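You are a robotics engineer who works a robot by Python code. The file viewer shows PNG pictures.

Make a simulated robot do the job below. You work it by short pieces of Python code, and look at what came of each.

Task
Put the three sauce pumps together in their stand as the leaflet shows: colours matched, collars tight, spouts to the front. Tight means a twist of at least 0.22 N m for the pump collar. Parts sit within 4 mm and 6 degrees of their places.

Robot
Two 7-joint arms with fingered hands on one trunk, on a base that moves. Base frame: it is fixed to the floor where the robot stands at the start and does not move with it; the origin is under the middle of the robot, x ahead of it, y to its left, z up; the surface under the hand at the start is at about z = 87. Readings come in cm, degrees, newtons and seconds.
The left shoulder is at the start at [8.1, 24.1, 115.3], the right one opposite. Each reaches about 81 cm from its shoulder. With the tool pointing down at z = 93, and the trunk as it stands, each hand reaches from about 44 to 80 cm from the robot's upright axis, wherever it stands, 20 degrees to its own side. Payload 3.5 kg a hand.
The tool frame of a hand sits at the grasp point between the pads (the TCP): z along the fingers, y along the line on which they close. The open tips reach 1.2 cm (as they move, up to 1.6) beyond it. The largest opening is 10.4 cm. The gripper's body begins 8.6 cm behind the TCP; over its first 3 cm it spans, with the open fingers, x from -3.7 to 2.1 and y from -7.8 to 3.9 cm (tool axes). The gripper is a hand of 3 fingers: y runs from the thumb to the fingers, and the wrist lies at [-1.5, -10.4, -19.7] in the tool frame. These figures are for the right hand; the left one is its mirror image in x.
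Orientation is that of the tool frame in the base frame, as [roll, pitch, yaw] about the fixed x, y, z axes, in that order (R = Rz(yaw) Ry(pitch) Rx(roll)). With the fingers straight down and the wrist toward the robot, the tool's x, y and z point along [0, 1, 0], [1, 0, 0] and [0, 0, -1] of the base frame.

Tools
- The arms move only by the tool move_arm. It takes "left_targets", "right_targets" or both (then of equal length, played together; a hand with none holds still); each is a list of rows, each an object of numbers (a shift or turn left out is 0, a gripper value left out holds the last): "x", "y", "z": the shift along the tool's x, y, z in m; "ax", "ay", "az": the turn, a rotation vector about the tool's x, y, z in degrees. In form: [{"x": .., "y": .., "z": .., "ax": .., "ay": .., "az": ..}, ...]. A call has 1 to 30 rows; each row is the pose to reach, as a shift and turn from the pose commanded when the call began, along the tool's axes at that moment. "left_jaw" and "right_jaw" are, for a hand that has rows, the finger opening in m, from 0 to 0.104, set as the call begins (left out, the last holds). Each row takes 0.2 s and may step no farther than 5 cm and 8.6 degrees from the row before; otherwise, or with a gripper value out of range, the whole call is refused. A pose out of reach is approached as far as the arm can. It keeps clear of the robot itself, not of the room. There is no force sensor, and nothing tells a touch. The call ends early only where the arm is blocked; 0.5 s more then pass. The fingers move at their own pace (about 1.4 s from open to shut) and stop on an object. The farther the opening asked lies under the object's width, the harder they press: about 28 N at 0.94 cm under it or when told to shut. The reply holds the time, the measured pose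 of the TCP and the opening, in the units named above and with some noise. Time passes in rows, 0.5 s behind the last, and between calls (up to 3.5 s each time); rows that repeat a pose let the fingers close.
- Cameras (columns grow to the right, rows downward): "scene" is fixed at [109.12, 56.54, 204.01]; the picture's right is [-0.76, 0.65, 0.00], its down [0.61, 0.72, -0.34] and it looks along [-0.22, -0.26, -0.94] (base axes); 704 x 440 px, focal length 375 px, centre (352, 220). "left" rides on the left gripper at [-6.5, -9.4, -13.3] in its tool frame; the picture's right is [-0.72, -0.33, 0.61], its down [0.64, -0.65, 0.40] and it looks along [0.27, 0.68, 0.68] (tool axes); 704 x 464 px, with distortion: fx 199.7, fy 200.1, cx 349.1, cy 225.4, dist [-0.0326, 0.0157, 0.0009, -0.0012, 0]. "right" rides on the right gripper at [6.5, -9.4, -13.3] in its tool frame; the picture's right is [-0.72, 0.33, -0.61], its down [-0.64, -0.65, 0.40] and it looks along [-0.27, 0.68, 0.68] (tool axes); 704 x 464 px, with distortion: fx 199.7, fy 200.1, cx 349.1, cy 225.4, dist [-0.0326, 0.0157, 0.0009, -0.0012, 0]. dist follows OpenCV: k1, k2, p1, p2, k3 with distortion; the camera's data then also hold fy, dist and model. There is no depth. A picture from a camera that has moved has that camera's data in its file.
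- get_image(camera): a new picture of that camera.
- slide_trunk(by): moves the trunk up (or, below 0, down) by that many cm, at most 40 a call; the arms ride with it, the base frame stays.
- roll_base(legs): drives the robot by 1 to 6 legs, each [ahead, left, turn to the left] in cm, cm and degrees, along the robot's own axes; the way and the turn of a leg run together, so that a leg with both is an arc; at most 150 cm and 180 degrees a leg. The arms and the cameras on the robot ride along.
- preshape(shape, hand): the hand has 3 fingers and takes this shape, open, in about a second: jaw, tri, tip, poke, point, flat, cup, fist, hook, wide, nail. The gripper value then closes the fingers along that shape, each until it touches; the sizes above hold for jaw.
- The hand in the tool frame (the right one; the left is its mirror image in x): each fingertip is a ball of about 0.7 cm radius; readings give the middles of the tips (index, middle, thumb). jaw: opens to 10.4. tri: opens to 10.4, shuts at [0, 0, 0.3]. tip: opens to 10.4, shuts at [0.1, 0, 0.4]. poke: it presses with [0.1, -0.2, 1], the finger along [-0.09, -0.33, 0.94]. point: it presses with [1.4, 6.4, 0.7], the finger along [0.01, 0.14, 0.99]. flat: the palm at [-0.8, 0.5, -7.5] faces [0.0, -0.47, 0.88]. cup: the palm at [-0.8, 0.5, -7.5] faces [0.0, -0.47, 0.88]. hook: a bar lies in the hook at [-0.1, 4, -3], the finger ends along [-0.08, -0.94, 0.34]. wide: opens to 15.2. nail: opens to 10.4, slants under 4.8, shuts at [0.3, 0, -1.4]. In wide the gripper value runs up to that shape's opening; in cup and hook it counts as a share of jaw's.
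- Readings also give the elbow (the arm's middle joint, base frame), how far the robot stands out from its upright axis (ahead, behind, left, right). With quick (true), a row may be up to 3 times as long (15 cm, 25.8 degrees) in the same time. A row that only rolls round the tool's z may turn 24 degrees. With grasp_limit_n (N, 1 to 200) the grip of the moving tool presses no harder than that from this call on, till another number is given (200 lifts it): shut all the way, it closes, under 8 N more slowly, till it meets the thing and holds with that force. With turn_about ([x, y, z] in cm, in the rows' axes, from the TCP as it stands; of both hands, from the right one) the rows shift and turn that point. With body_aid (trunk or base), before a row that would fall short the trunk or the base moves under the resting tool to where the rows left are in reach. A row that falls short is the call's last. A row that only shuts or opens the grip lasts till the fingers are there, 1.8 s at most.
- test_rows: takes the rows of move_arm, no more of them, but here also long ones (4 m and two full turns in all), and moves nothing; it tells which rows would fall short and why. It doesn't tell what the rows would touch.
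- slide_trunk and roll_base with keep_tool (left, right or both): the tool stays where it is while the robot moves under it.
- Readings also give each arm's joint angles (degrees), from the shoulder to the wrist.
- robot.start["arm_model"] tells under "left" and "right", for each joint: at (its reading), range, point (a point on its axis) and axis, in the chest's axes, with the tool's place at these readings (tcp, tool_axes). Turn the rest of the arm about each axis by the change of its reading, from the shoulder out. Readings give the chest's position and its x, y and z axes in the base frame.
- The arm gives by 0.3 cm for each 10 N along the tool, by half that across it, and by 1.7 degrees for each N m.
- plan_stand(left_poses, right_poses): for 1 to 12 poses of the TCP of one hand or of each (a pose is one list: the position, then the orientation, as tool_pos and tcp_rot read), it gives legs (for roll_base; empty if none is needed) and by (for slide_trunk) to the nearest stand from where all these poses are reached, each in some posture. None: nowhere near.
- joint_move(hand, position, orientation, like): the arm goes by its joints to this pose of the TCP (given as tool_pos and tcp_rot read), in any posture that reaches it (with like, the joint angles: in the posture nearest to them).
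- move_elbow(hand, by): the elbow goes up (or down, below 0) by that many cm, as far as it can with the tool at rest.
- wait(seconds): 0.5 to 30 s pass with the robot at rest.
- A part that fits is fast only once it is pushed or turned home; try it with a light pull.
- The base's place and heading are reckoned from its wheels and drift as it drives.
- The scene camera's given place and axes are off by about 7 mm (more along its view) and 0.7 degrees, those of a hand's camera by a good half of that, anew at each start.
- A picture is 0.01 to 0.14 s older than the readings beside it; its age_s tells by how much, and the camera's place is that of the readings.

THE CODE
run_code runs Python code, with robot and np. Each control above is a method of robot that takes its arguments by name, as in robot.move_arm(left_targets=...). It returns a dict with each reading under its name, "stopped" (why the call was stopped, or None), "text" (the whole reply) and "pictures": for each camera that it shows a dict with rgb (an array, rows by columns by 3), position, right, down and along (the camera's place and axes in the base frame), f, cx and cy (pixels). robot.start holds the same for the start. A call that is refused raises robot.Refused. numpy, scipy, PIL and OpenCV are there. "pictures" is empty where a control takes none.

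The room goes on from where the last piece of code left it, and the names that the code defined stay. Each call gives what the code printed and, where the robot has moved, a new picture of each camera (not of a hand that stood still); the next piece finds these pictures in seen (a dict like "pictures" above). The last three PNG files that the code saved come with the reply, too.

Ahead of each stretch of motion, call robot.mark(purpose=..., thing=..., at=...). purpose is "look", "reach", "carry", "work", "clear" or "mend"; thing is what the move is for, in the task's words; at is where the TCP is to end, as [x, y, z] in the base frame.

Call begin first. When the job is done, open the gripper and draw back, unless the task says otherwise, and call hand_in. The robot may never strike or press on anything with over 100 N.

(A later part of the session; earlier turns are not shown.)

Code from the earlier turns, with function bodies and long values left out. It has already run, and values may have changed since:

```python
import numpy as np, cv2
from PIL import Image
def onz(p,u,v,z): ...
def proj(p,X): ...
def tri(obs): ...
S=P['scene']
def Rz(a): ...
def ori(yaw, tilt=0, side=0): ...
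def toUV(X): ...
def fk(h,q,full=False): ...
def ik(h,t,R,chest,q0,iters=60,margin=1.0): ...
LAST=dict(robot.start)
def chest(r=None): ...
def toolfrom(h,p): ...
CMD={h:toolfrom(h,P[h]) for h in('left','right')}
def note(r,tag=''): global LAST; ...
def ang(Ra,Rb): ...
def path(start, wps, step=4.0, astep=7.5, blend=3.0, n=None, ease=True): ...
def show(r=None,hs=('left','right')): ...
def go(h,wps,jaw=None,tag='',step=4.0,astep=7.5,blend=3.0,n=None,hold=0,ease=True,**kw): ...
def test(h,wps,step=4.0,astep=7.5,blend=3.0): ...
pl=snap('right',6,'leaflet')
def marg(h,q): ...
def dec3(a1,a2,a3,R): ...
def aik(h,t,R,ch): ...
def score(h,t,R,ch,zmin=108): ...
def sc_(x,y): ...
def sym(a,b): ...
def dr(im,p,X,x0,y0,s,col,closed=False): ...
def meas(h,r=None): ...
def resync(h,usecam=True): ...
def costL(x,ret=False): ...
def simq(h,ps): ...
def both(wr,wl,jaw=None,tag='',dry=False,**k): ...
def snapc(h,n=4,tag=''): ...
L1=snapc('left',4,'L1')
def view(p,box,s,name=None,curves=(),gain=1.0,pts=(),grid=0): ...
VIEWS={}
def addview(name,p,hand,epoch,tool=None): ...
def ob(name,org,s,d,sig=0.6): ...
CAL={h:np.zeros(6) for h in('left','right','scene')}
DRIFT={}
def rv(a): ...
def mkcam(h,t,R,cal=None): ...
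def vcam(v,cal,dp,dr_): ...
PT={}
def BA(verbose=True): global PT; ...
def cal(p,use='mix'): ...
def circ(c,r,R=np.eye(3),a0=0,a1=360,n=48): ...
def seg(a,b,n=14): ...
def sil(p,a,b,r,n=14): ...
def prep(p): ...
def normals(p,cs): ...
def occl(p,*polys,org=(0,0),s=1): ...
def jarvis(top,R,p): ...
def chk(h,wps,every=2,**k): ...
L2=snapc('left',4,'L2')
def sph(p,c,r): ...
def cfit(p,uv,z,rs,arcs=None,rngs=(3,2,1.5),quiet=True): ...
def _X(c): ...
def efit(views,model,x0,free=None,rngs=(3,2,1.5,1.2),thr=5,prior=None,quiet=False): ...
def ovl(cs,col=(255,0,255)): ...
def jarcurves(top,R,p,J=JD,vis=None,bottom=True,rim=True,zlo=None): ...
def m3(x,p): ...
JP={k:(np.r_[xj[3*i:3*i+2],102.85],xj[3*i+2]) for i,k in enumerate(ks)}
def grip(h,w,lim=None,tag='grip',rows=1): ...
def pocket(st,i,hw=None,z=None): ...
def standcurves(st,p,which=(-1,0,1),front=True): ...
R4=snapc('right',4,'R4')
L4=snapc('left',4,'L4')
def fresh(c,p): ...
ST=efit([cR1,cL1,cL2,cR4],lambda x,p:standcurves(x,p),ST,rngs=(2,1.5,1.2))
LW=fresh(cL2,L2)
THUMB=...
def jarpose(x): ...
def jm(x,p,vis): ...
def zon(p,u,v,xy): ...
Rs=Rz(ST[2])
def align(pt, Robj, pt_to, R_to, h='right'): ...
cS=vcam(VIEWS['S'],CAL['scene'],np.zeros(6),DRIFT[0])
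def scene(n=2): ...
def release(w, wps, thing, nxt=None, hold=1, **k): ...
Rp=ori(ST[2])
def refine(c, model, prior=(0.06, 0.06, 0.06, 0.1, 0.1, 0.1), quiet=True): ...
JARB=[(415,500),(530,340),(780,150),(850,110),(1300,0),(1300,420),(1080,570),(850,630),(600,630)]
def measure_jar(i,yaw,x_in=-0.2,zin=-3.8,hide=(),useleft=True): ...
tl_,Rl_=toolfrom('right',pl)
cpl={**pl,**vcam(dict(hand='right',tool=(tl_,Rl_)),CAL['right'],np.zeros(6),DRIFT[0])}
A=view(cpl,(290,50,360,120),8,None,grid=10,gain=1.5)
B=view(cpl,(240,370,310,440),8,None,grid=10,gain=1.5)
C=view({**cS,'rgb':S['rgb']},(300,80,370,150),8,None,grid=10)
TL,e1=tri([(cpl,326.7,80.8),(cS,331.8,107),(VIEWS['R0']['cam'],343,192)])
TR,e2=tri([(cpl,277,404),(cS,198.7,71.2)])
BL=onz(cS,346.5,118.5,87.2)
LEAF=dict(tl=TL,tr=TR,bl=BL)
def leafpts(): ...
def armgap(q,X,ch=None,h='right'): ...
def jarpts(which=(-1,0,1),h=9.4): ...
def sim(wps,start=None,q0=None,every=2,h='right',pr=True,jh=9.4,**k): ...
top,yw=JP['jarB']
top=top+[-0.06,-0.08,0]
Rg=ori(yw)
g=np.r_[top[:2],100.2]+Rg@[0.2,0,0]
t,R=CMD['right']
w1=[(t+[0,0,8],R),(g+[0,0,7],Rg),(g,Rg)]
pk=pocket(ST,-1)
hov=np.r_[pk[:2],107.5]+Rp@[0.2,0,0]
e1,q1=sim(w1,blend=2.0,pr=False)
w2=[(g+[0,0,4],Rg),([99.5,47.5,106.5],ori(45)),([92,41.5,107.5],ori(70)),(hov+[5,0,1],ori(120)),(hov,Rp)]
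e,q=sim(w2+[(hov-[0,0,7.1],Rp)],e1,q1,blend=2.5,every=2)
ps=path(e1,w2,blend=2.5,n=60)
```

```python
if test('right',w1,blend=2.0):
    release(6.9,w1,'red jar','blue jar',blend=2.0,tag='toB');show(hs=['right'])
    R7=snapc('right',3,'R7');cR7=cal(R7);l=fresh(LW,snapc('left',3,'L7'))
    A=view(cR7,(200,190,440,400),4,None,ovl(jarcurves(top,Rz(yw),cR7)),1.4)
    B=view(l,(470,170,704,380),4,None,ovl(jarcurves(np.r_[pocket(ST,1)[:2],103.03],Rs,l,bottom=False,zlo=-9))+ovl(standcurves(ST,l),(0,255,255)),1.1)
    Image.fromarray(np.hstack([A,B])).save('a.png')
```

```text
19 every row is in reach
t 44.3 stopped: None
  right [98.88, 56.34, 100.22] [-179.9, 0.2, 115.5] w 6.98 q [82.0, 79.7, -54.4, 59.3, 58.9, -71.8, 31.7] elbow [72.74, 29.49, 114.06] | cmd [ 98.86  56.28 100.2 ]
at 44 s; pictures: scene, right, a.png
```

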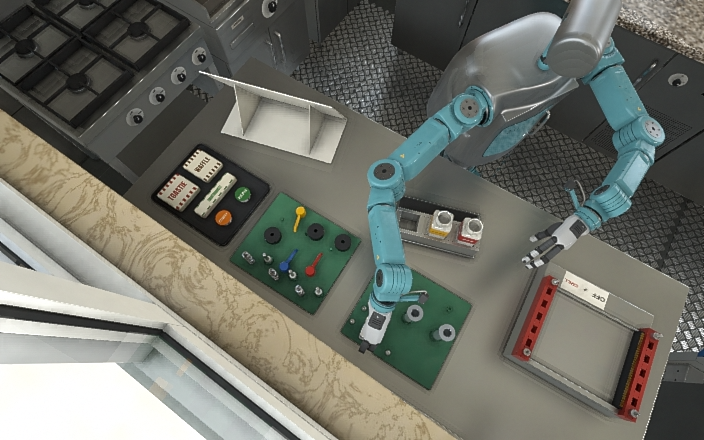

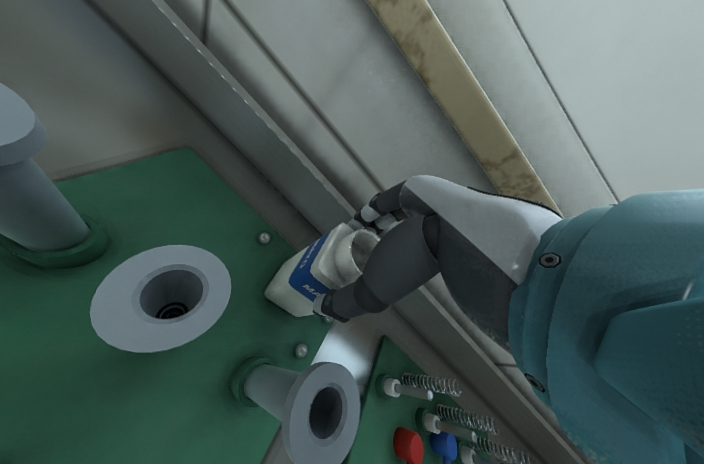

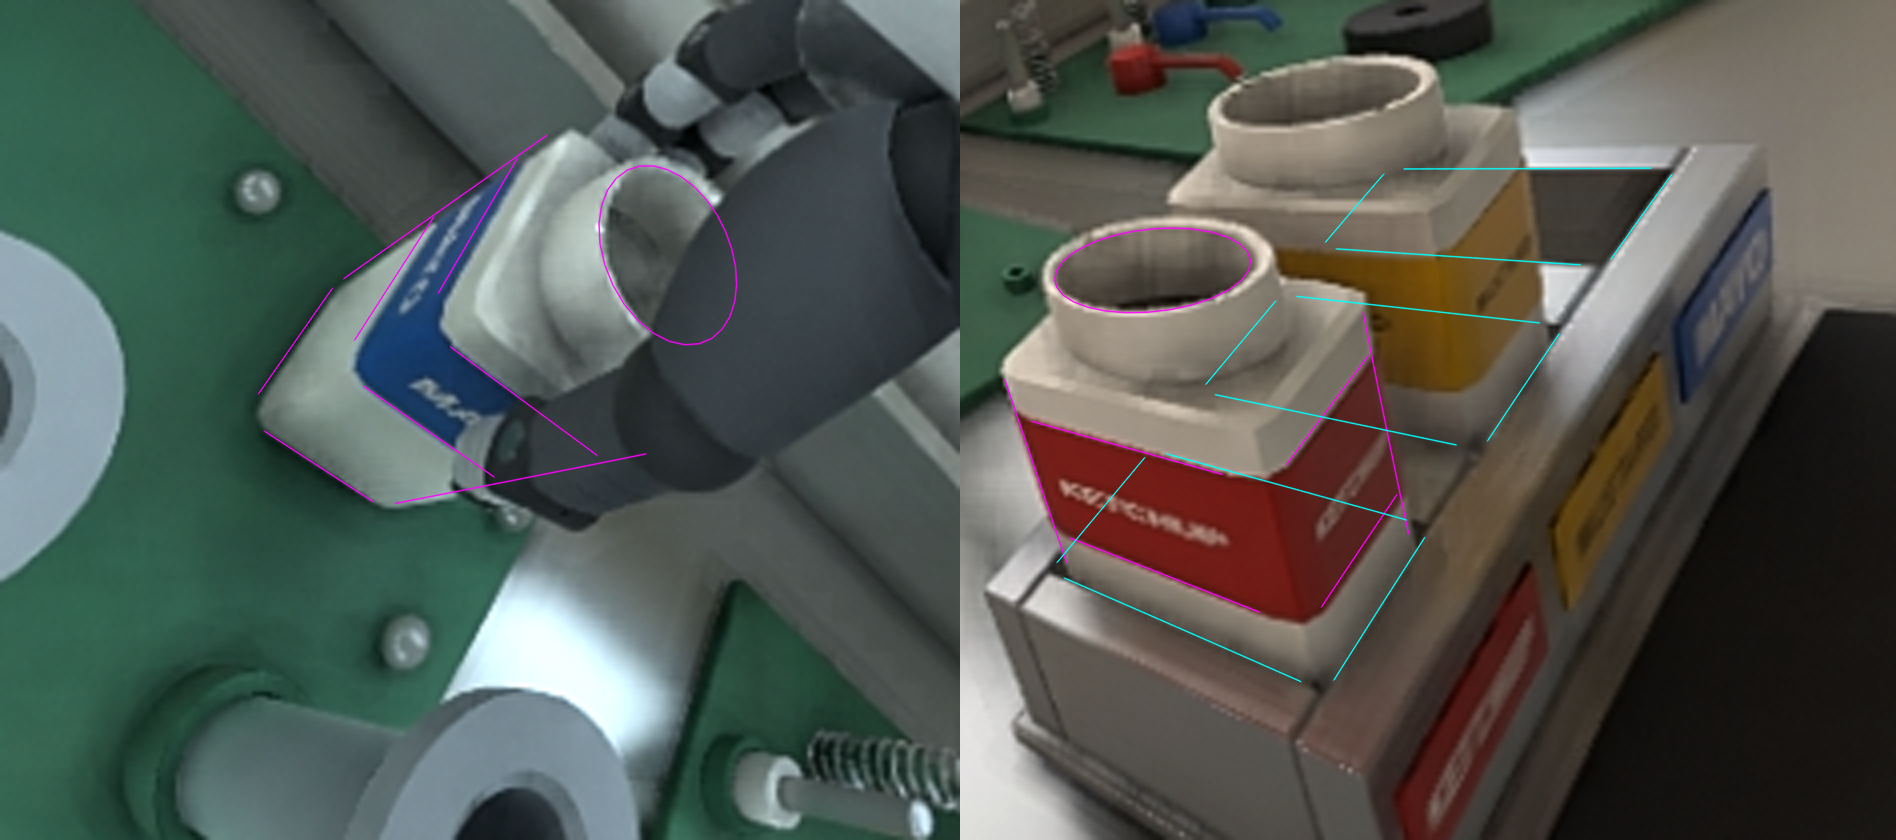

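```python
grip('right',0,15);print(LAST['right_grip_width'])
robot.mark(purpose='carry',thing='blue jar',at=[float(pk[0]),float(pk[1]),100.4])
before={h:meas(h)[0] for h in CMD}
r=robot.slide_trunk(by=7);note(r,'trunk+7');print(r['text'])
for h in CMD: print(h,meas(h)[0]-before[h],meas(h)[0]-CMD[h][0],ang(meas(h)[1],CMD[h][1]))
```

```text
5.08
time: 47.0
left_tool_pos: [54.08, 67.14, 115.38]
left_tcp_rot: [146.5, 17.1, 94.0]
left_grip_width: 10.38
left_shape: jaw
left_fingertips: [[-0.58, 5.79, 0.3], [1.14, 5.9, 0.39], [0.03, -5.92, 0.24]]
left_joint angles: [77.7, -18.1, -46.5, 58.3, 73.3, -51.1, -9.7]
left_elbow: [11.25, 58.73, 114.43]
right_tool_pos: [98.93, 56.33, 107.23]
right_tcp_rot: [-179.7, -0.1, 115.6]
right_grip_width: 4.92
right_shape: jaw
right_fingertips: [[0.6, 2.99, 0.35], [-1.07, 3.01, 0.37], [-0.01, -3.47, 0.32]]
right_joint angles: [68.3, 69.6, -27.3, 52.7, 43.7, -77.5, 24.3]
right_elbow: [71.64, 31.44, 118.43]
trunk travel left (down, up): [-31.4, 44.0]
robot x, y, heading: [17.11, 23.19, 79.2]
stands out: [54.8, 24.0, 30.7, 80.5]
chest position: [18.12, 27.79, 121.99]
chest axes: [[0.1849, 0.9757, -0.1175], [-0.9825, 0.1862, 0.0001], [0.022, 0.1154, 0.9931]]
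left [0.07 0.17 6.99] [0.08 0.14 6.88] 0.2917413589584909
right [0.07 0.   6.99] [0.07 0.05 7.03] 0.32012511418485096
at 47 s; pictures: scene, right, left
```

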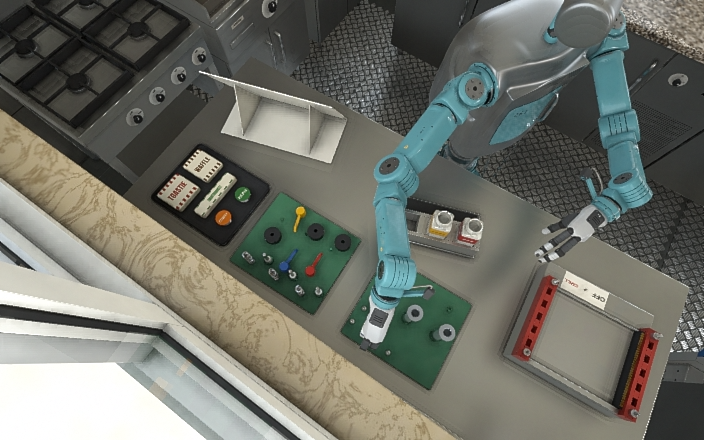

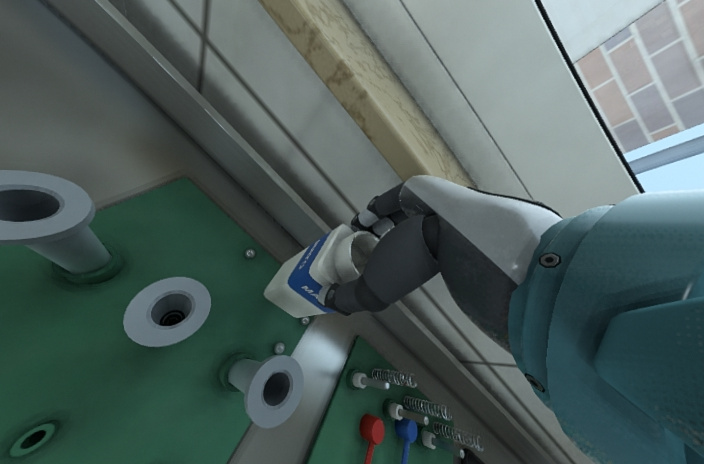

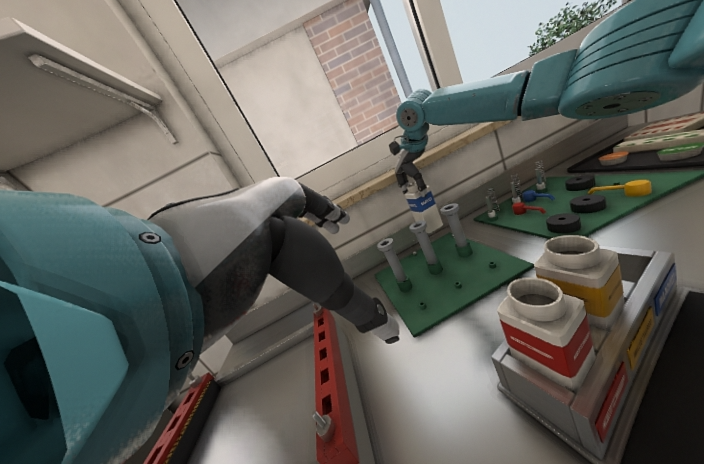

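```python
for h in CMD: CMD[h]=(CMD[h][0]+[0,0,7],CMD[h][1])
R8=snapc('right',4,'R8');L8=snapc('left',4,'L8')
w2=[([99.5,48,107.4],ori(42)),([92,41.8,107.6],ori(70)),(hov+[5,0,0.6],ori(120)),(hov,Rp)]
e,q=sim(w2+[(hov-[0,0,7.1],Rp)],blend=2.5,every=3)
```

```text
[ 99.3  50.8 107.3] [ 48.  84. -21.  60.  67. -69.  14.] 0.0 [ 76.   1. 120.] leaf 16.6 jars 14.8
   [ 95.1  44.3 107.5] [ 47. 110. -52.  73. 117. -48. -15.] 0.01 [ 72.  -6. 129.] leaf 14.5 jars 25.4
   [ 88.   41.  107.7] [ 61. 118. -66.  86. 130. -53. -40.] 0.0 [ 68. -10. 130.] leaf 12.8 jars 25.3
   [ 79.9  39.4 107.9] [ 69. 124. -70.  99. 134. -61. -55.] 0.0 [ 65. -12. 129.] leaf 11.9 jars 24.3
   [ 70.9  38.1 107.8] [ 74. 129. -71. 114. 137. -66. -65.] 0.0 [ 63. -14. 129.] leaf 11.4 jars 21.6
   [ 68.2  38.1 100.4] [ 75. 127. -84. 120. 132. -55. -70.] 0.0 [ 63. -14. 128.] leaf 9.8 jars 14.4
rows 17 max err 0.01 min leaf 9.8 min jars 11.6 min margin 17.0 q end [ 75. 127. -84. 120. 132. -55. -70.]
at 47 s; pictures: none, as the robot has not moved
```

```python
if test('right',w2,blend=2.5):
    go('right',w2,blend=2.5,tag='carryB',hold=1);show(hs=['right'])
    L9=snapc('left',4,'L9');c=cal(L9)
    def seated(p,which=(0,1)):
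        cs=[]
        for i in which: cs+=jarcurves(np.r_[pocket(ST,i)[:2],103.03],Rs,p,bottom=False,zlo=-9)
        return cs
    t,R=cal(snapc('right',1))['tool']
    view(c,(460,140,704,464),5,'b.png',ovl(seated(c))+ovl(standcurves(ST,c),(0,255,255))+ovl(jarcurves(t+R@[-.2,0,-2.65],Rs,c),(255,255,0)),1.1,grid=20)
```

```text
15 every row is in reach
t 50.5 stopped: None
  right [68.12, 38.03, 107.78] [-179.8, -0.2, -145.0] w 4.91 q [75.4, 129.7, -70.7, 119.6, 135.2, -65.8, -62.4] elbow [63.76, 5.31, 128.78] | cmd [ 68.22  38.12 107.5 ]
at 50 s; pictures: scene, right, b.png
```

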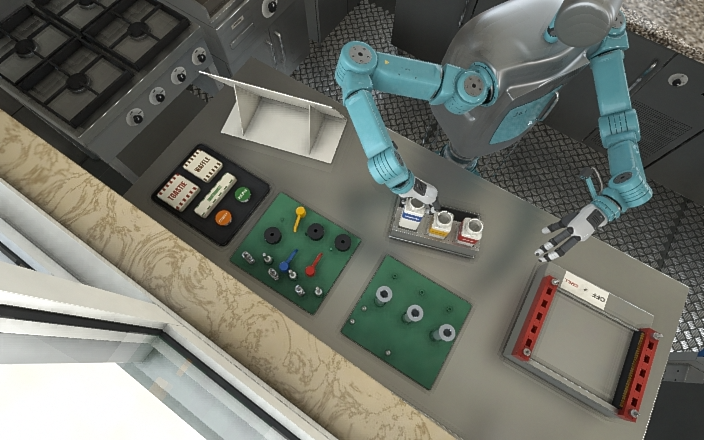

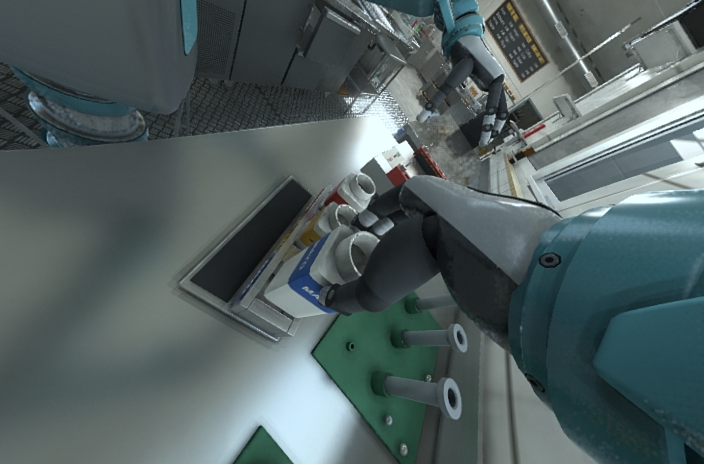

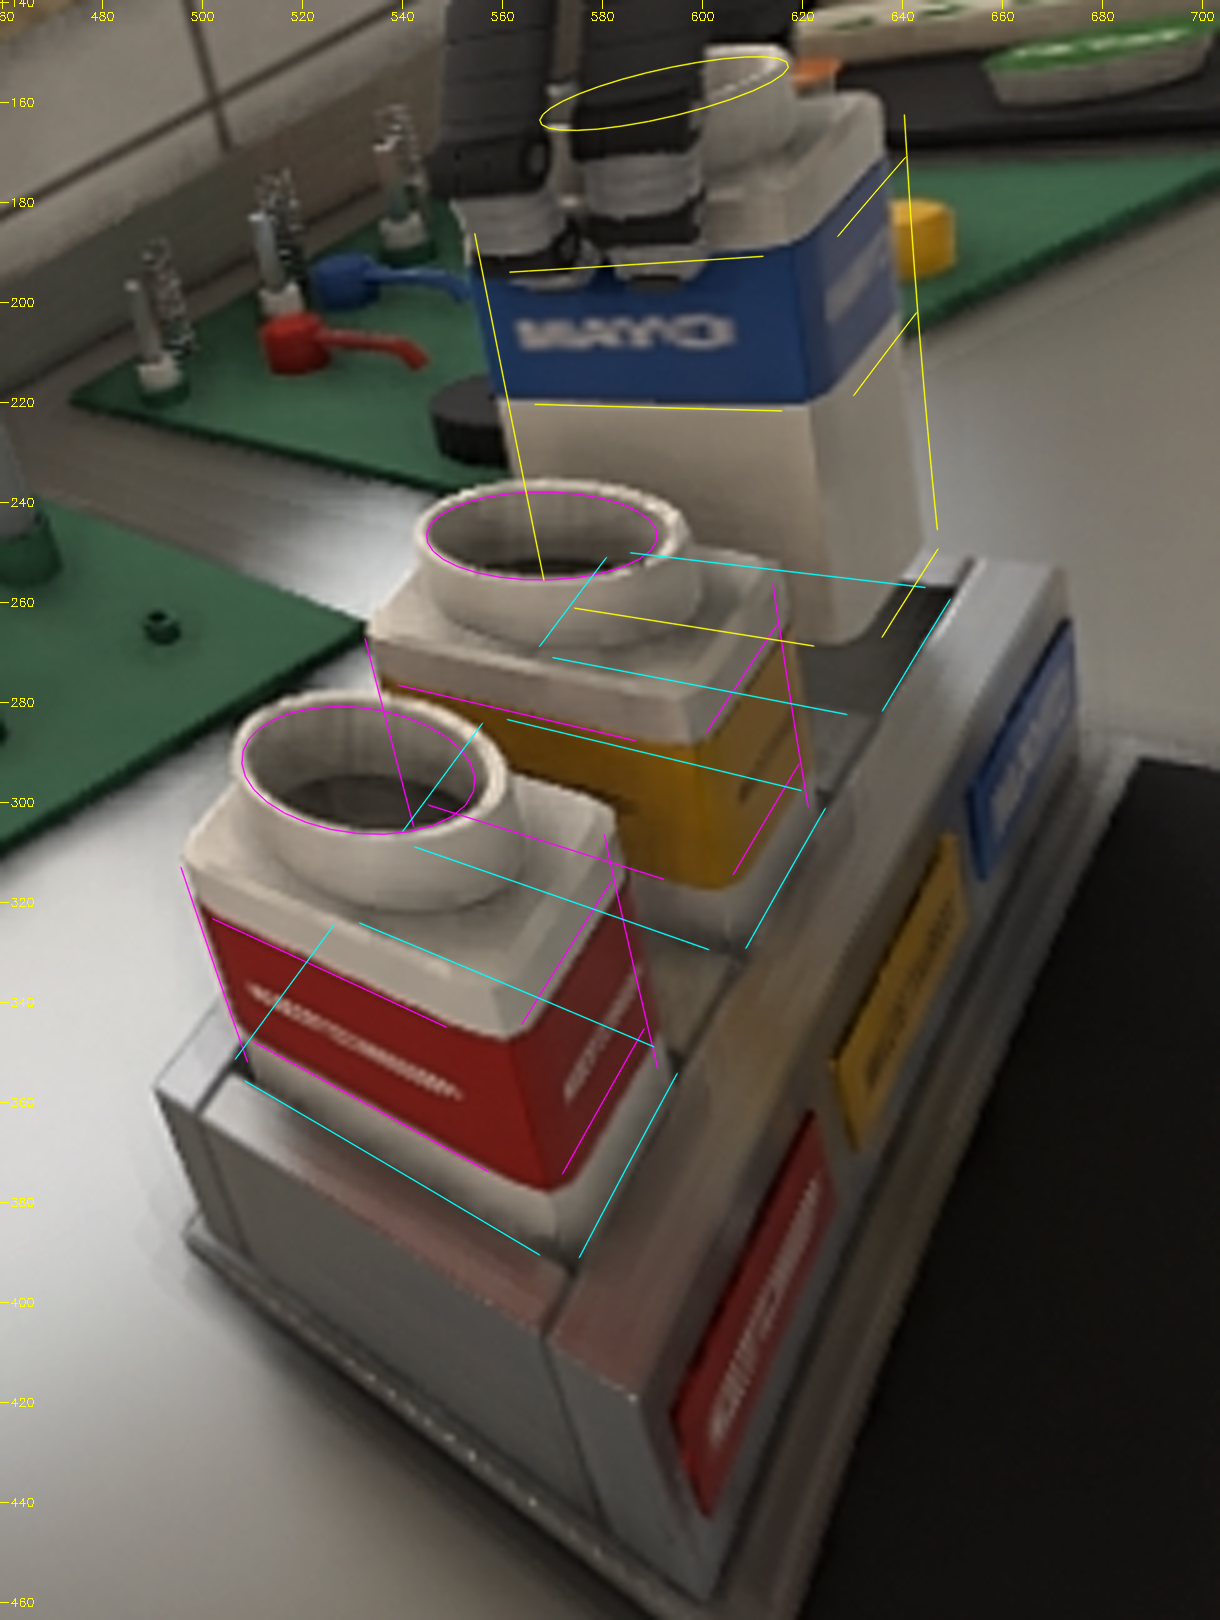

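```python
def S2W(X): return np.r_[ST[:2],0]+np.array(X,float)@Rz(ST[2]).T
def W2S(X): return (np.array(X,float)-np.r_[ST[:2],0])@Rz(ST[2])
print({k:W2S(PT[k]) for k in('sLB','sLF','sRB','sRF')})
cR4b=fresh(VIEWS['R4']['cam'],R4);cL1b=fresh(VIEWS['L1']['cam'],L1);cL2b=fresh(LW,L2)
print('tray',[W2S(onz(*q,87.9)) for q in((cL2b,350+1012/4,160+1016/4),(cL2b,350+1346/4,160+348/4),(cR4b,180+443/5,190+47/5),(cR4b,180+560/5,190+145/5),(cR4b,100,358),(cL1b,450+908/6,20+1330/6),(cL1b,450+712/6,20+1210/6))])
def outer(x,p):
    L,F,B,z,tl_,tf,tz=x;cs=[]
    cs+=[S2W(seg([-L+.5,F,z],[L-.5,F,z],40)),S2W(seg([L,-B+.3,z],[L,F-.3,z])),S2W(seg([-L,-B+.3,z],[-L,F-.3,z]))]
    cs+=[(S2W(seg([tl_-.5,tf,tz],[-tl_+.5,tf,tz],40)),-1),(S2W(seg([tl_,5.5,tz],[tl_,tf-.4,tz])),-1),(S2W(seg([-tl_,tf-.4,tz],[-tl_,5.5,tz])),-1)]
    return cs
OUT=efit([cL2b,cR4b,cL1b],outer,[13.4,3.95,3.9,93.8,13.3,10.2,87.9],free=[0,1,3,4,5,6],rngs=(4,3,2,1.5))
A=view(cR4b,(60,180,340,450),3,None,ovl(outer(OUT,0)),1.4);B=view(cL2b,(470,194,704,464),3,None,ovl(outer(OUT,0)),1.2)
Image.fromarray(np.hstack([A,B])).save('a.png')
```

```text
{'sLB': array([13.43, -3.98, 93.81]), 'sLF': array([13.45,  3.89, 93.82]), 'sRB': array([-13.47,  -3.91,  93.82]), 'sRF': array([-13.45,   3.81,  93.81])}
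tray [array([12.81,  4.73, 87.9 ]), array([-13.29,   4.71,  87.9 ]), array([13.07, 10.21, 87.9 ]), array([12.99,  4.74, 87.9 ]), array([-13.03,  10.25,  87.9 ]), array([12.78, 10.15, 87.9 ]), array([12.83,  4.73, 87.9 ])]
fit [13.46, 3.89, 3.9, 93.86, 13.02, 10.35, 88.19] n 266 mad 0.15 sd [0.01, 0.01, 0.02, 0.01, 0.01, 0.03]
at 50 s; pictures: a.png
```

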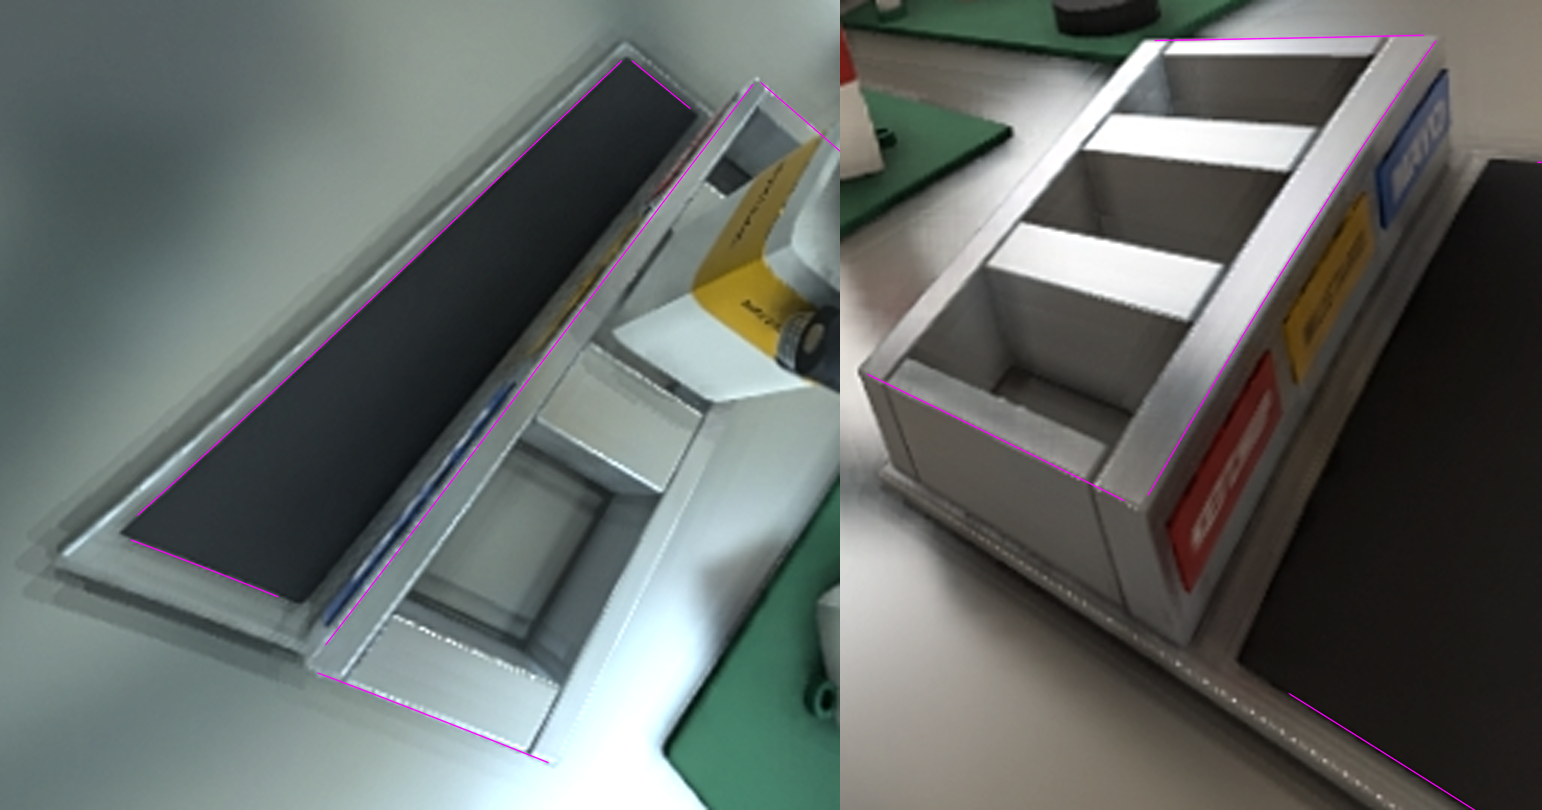

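```python
def hull(p,X): return cv2.convexHull(proj(p,X).astype(np.float32))[:,0]
def jarbox(i,h=7.3): return np.array([pocket(ST,i)+Rs@[a,b,z] for a in(-2.95,2.95) for b in(-2.95,2.95) for z in(0,h)]+list(circ(pocket(ST,i)+[0,0,9.4],2.3,n=12)))
def statics(p): return outer(OUT,p)+standcurves(ST,p)+[(S2W(seg([-12.5,4.75,87.95],[12.5,4.75,87.95],30)),-1)][:0]
c=cal(L8)
for i in(0,1): occl(c,hull(c,jarbox(i)))
def statL(p): return statics(p)+[seg(PT['mBnl'],PT['mBfl']),seg(PT['mAnl'],PT['mAfl'])]+[circ(PT[k],2.1) for k in('cyl1','cyl2','cyl3')]
c=refine(c,statL,prior=(.12,.12,.12,.2,.2,.2),quiet=False);LW=fresh(c,L8)
view(LW,(360,180,704,464),4,'b.png',ovl(seated(LW))+ovl(statL(LW),(0,255,255)),1.1)
def measure_jar(i,yaw,x_in=-0.2,zin=-3.8,hide=()):
    p=snapc('right',3,'jar');c=cal(p);occl(c,JARB,org=(180,190),s=5);t,R=c['tool']
    for j in hide: occl(c,hull(c,jarbox(j)))
    c=refine(c,lambda p:statics(p)+[circ(PT[k],2.1) for k in('cyl1','cyl2')]);c=fresh(c,p);occl(c,THUMB,org=(180,190),s=5)
    l=fresh(LW,snapc('left',3,'jar'))
    X=t+np.array([[a,b,z] for a in(-2.2,1.7) for b in(2.5,6.5) for z in(1.2,-12)])@R.T;occl(l,hull(l,X))
    for j in hide:
        if j>i: occl(l,hull(l,jarbox(j)))
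    x0=np.r_[t+R@[x_in,0,zin],0,0,yaw,2.83,0.85,-14.6];vis={id(q):jarvis(*jarpose(x0),q) for q in(c,l)}
    x=efit([c,l],lambda x,p:jm(x,p,vis),x0,free=range(6),rngs=(6,4,3,2,1.5))
    top,Rj=jarpose(x);foot=top+Rj@[0,0,-15.3];print('foot',foot,'pocket',pocket(ST,i),'in tool',R.T@(top-t))
    A=view(c,(200,170,440,380),4,None,ovl(jm(x,c,vis))+ovl(statics(c),(0,255,255)),1.4)
    B=view(l,(500,120,704,330),4,None,ovl(jm(x,l,vis))+ovl(statics(l),(0,255,255)),1.1)
    Image.fromarray(np.hstack([A,B[:840]])).save('a.png');return foot,Rj
foot,Rj=measure_jar(-1,ST[2],zin=-2.65,hide=[0,1])
```

```text
fit [-0.27, -0.05, 0.09, 0.14, -0.28, 0.14] n 239 mad 0.18 sd [0.06, 0.09, 0.12, 0.09, 0.14, 0.07]
  view shift [-0.27 -0.05  0.09  0.14 -0.28  0.14]
  view shift [-0.15 -0.02  0.12  0.03  0.03 -0.11]
fit [68.78, 38.31, 110.22, 0.53, -0.21, 125.03, 2.83, 0.85, -14.6] n 197 mad 0.27 sd [0.02, 0.02, 0.02, 0.1, 0.13, 0.31]
foot [68.63 38.28 94.92] pocket [68.39 38.24 93.85] in tool [-0.71 -0.19 -2.45]
at 50 s; pictures: b.png, a.png
```

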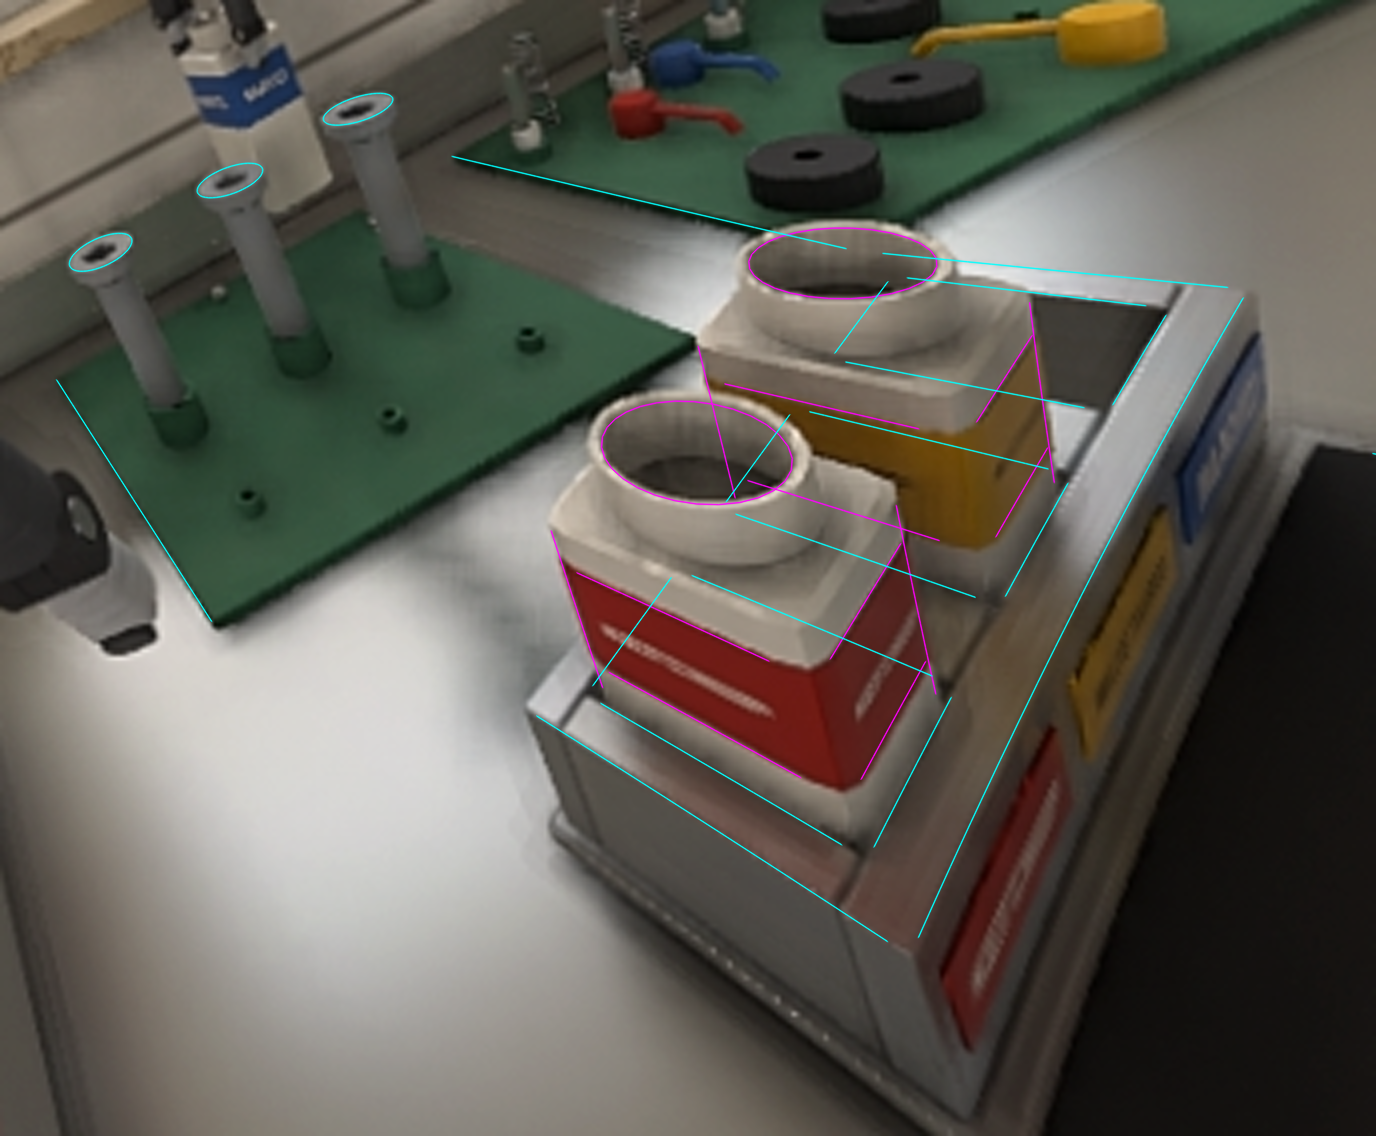

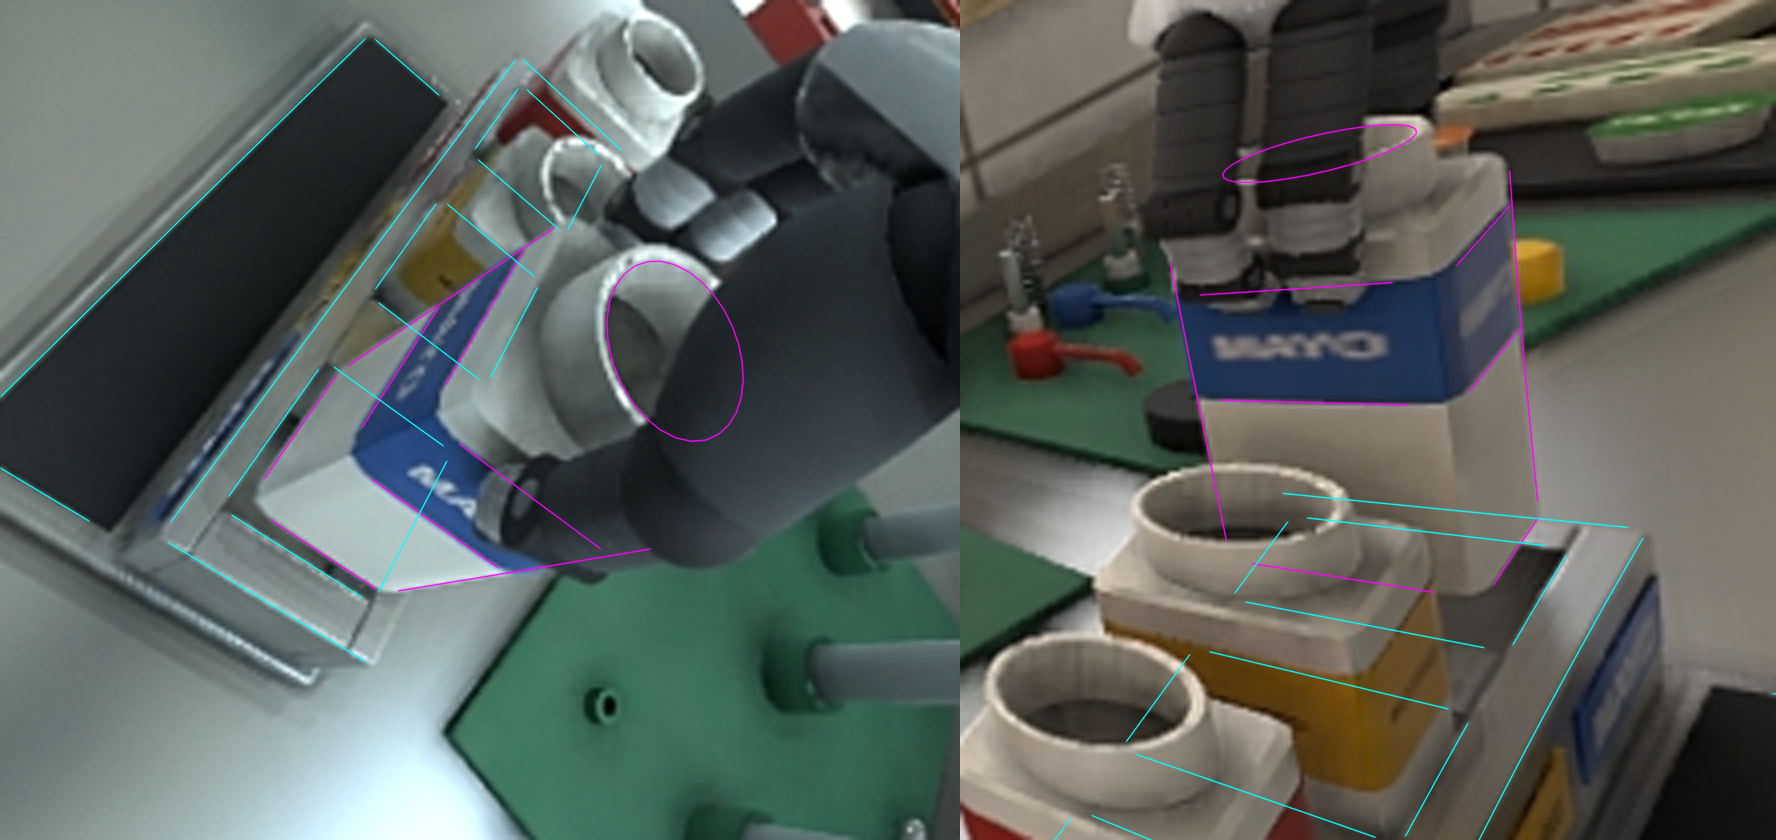

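```python
c4=fresh(VIEWS['R4']['cam'],R4);l4=fresh(VIEWS['L2']['cam'],L4);t4,R4_=cal(R4)['tool']
for nm,a,b in(('PIP',(963,57),(380,425)),('DIP',(885,130),(402,545))):
    X,e=tri([(c4,180+a[0]/5,190+a[1]/5),(l4,470+b[0]/5,60+b[1]/5)]);print(nm,R4_.T@(X-t4),e)
A=view(c4,(335,170,435,260),8,None,gain=2.2,grid=10);B=view(l4,(480,110,580,200),8,None,gain=1.6,grid=10)
Image.fromarray(np.hstack([A,B])).save('a.png')
```

```text
PIP [ 1.5   4.32 -3.42] [0.01, 0.01]
DIP [ 1.32  4.07 -1.06] [0.07, 0.07]
at 50 s; pictures: a.png
```

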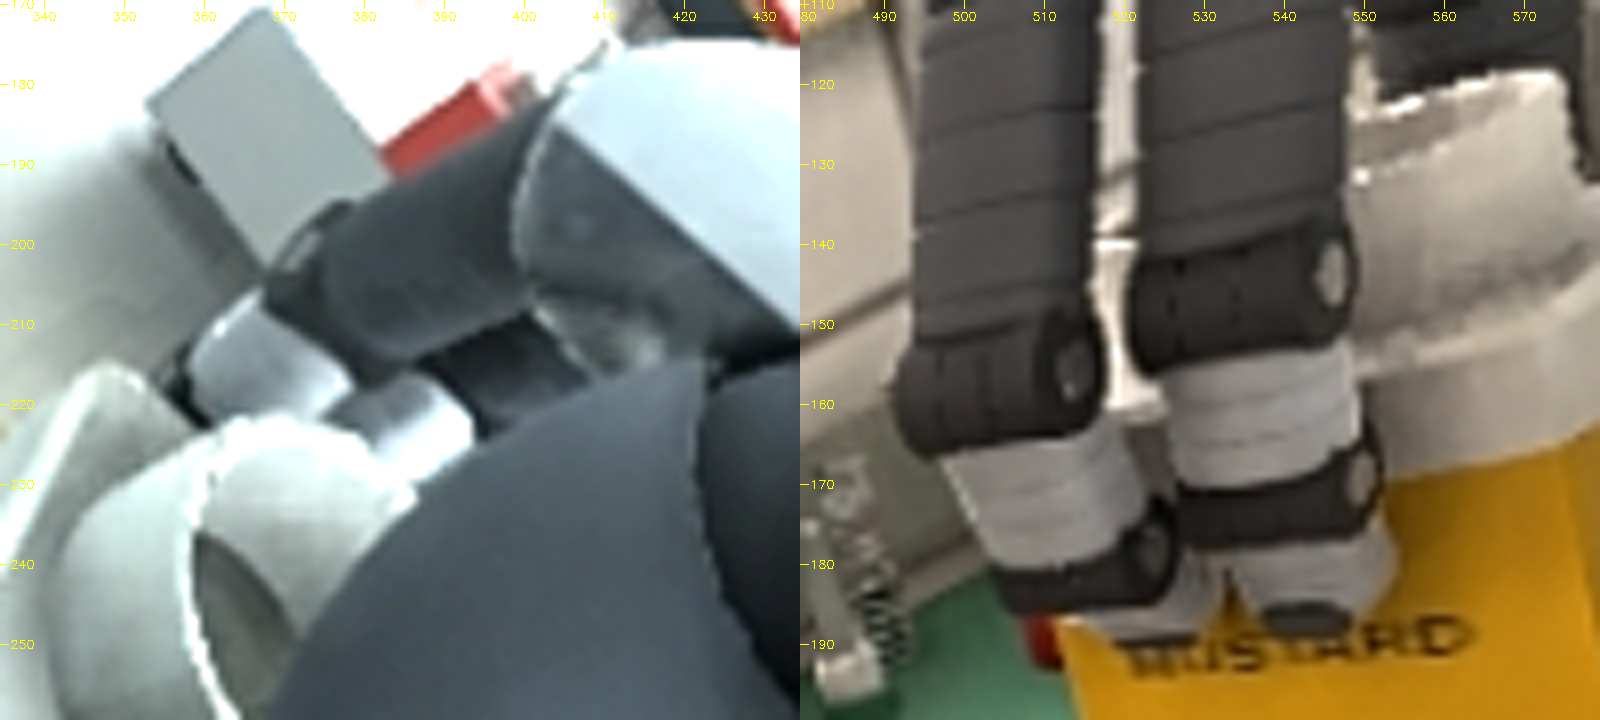

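```python
pk=pocket(ST,-1)
a=align(foot,Rj,np.r_[pk[:2],94.2],Rs);b=align(foot,Rj,np.r_[pk[:2],87.72],Rs)
if test('right',[a,b],step=1.3,blend=0.3):
    go('right',[a,b],step=1.3,blend=0.3,tag='insB');show(hs=['right'])
l=fresh(LW,snapc('left',2));R10=snapc('right',3,'R10');c=cal(R10)
B=view(l,(480,170,704,410),4,None,ovl(seated(l,(-1,)))+ovl(statics(l),(0,255,255)),1.1)
A=view(c,(200,150,440,390),4,None,ovl(seated(c,(-1,)))+ovl(statics(c),(0,255,255)),1.4)
Image.fromarray(np.hstack([A,B])).save('a.png')
cR7=cal(R7);cR8=cal(R8)
view(cR7,(200,215,420,464),5,'b.png',[],1.5,grid=20)
```

```text
7 every row is in reach
t 52.2 stopped: None
  right [67.73, 38.1, 100.5] [-179.7, 0.4, -144.2] w 4.91 q [76.2, 127.7, -84.8, 121.9, 129.9, -54.9, -68.3] elbow [64.67, 5.43, 127.66] | cmd [ 67.86  38.04 100.3 ]
at 52 s; pictures: scene, right, a.png, b.png
```

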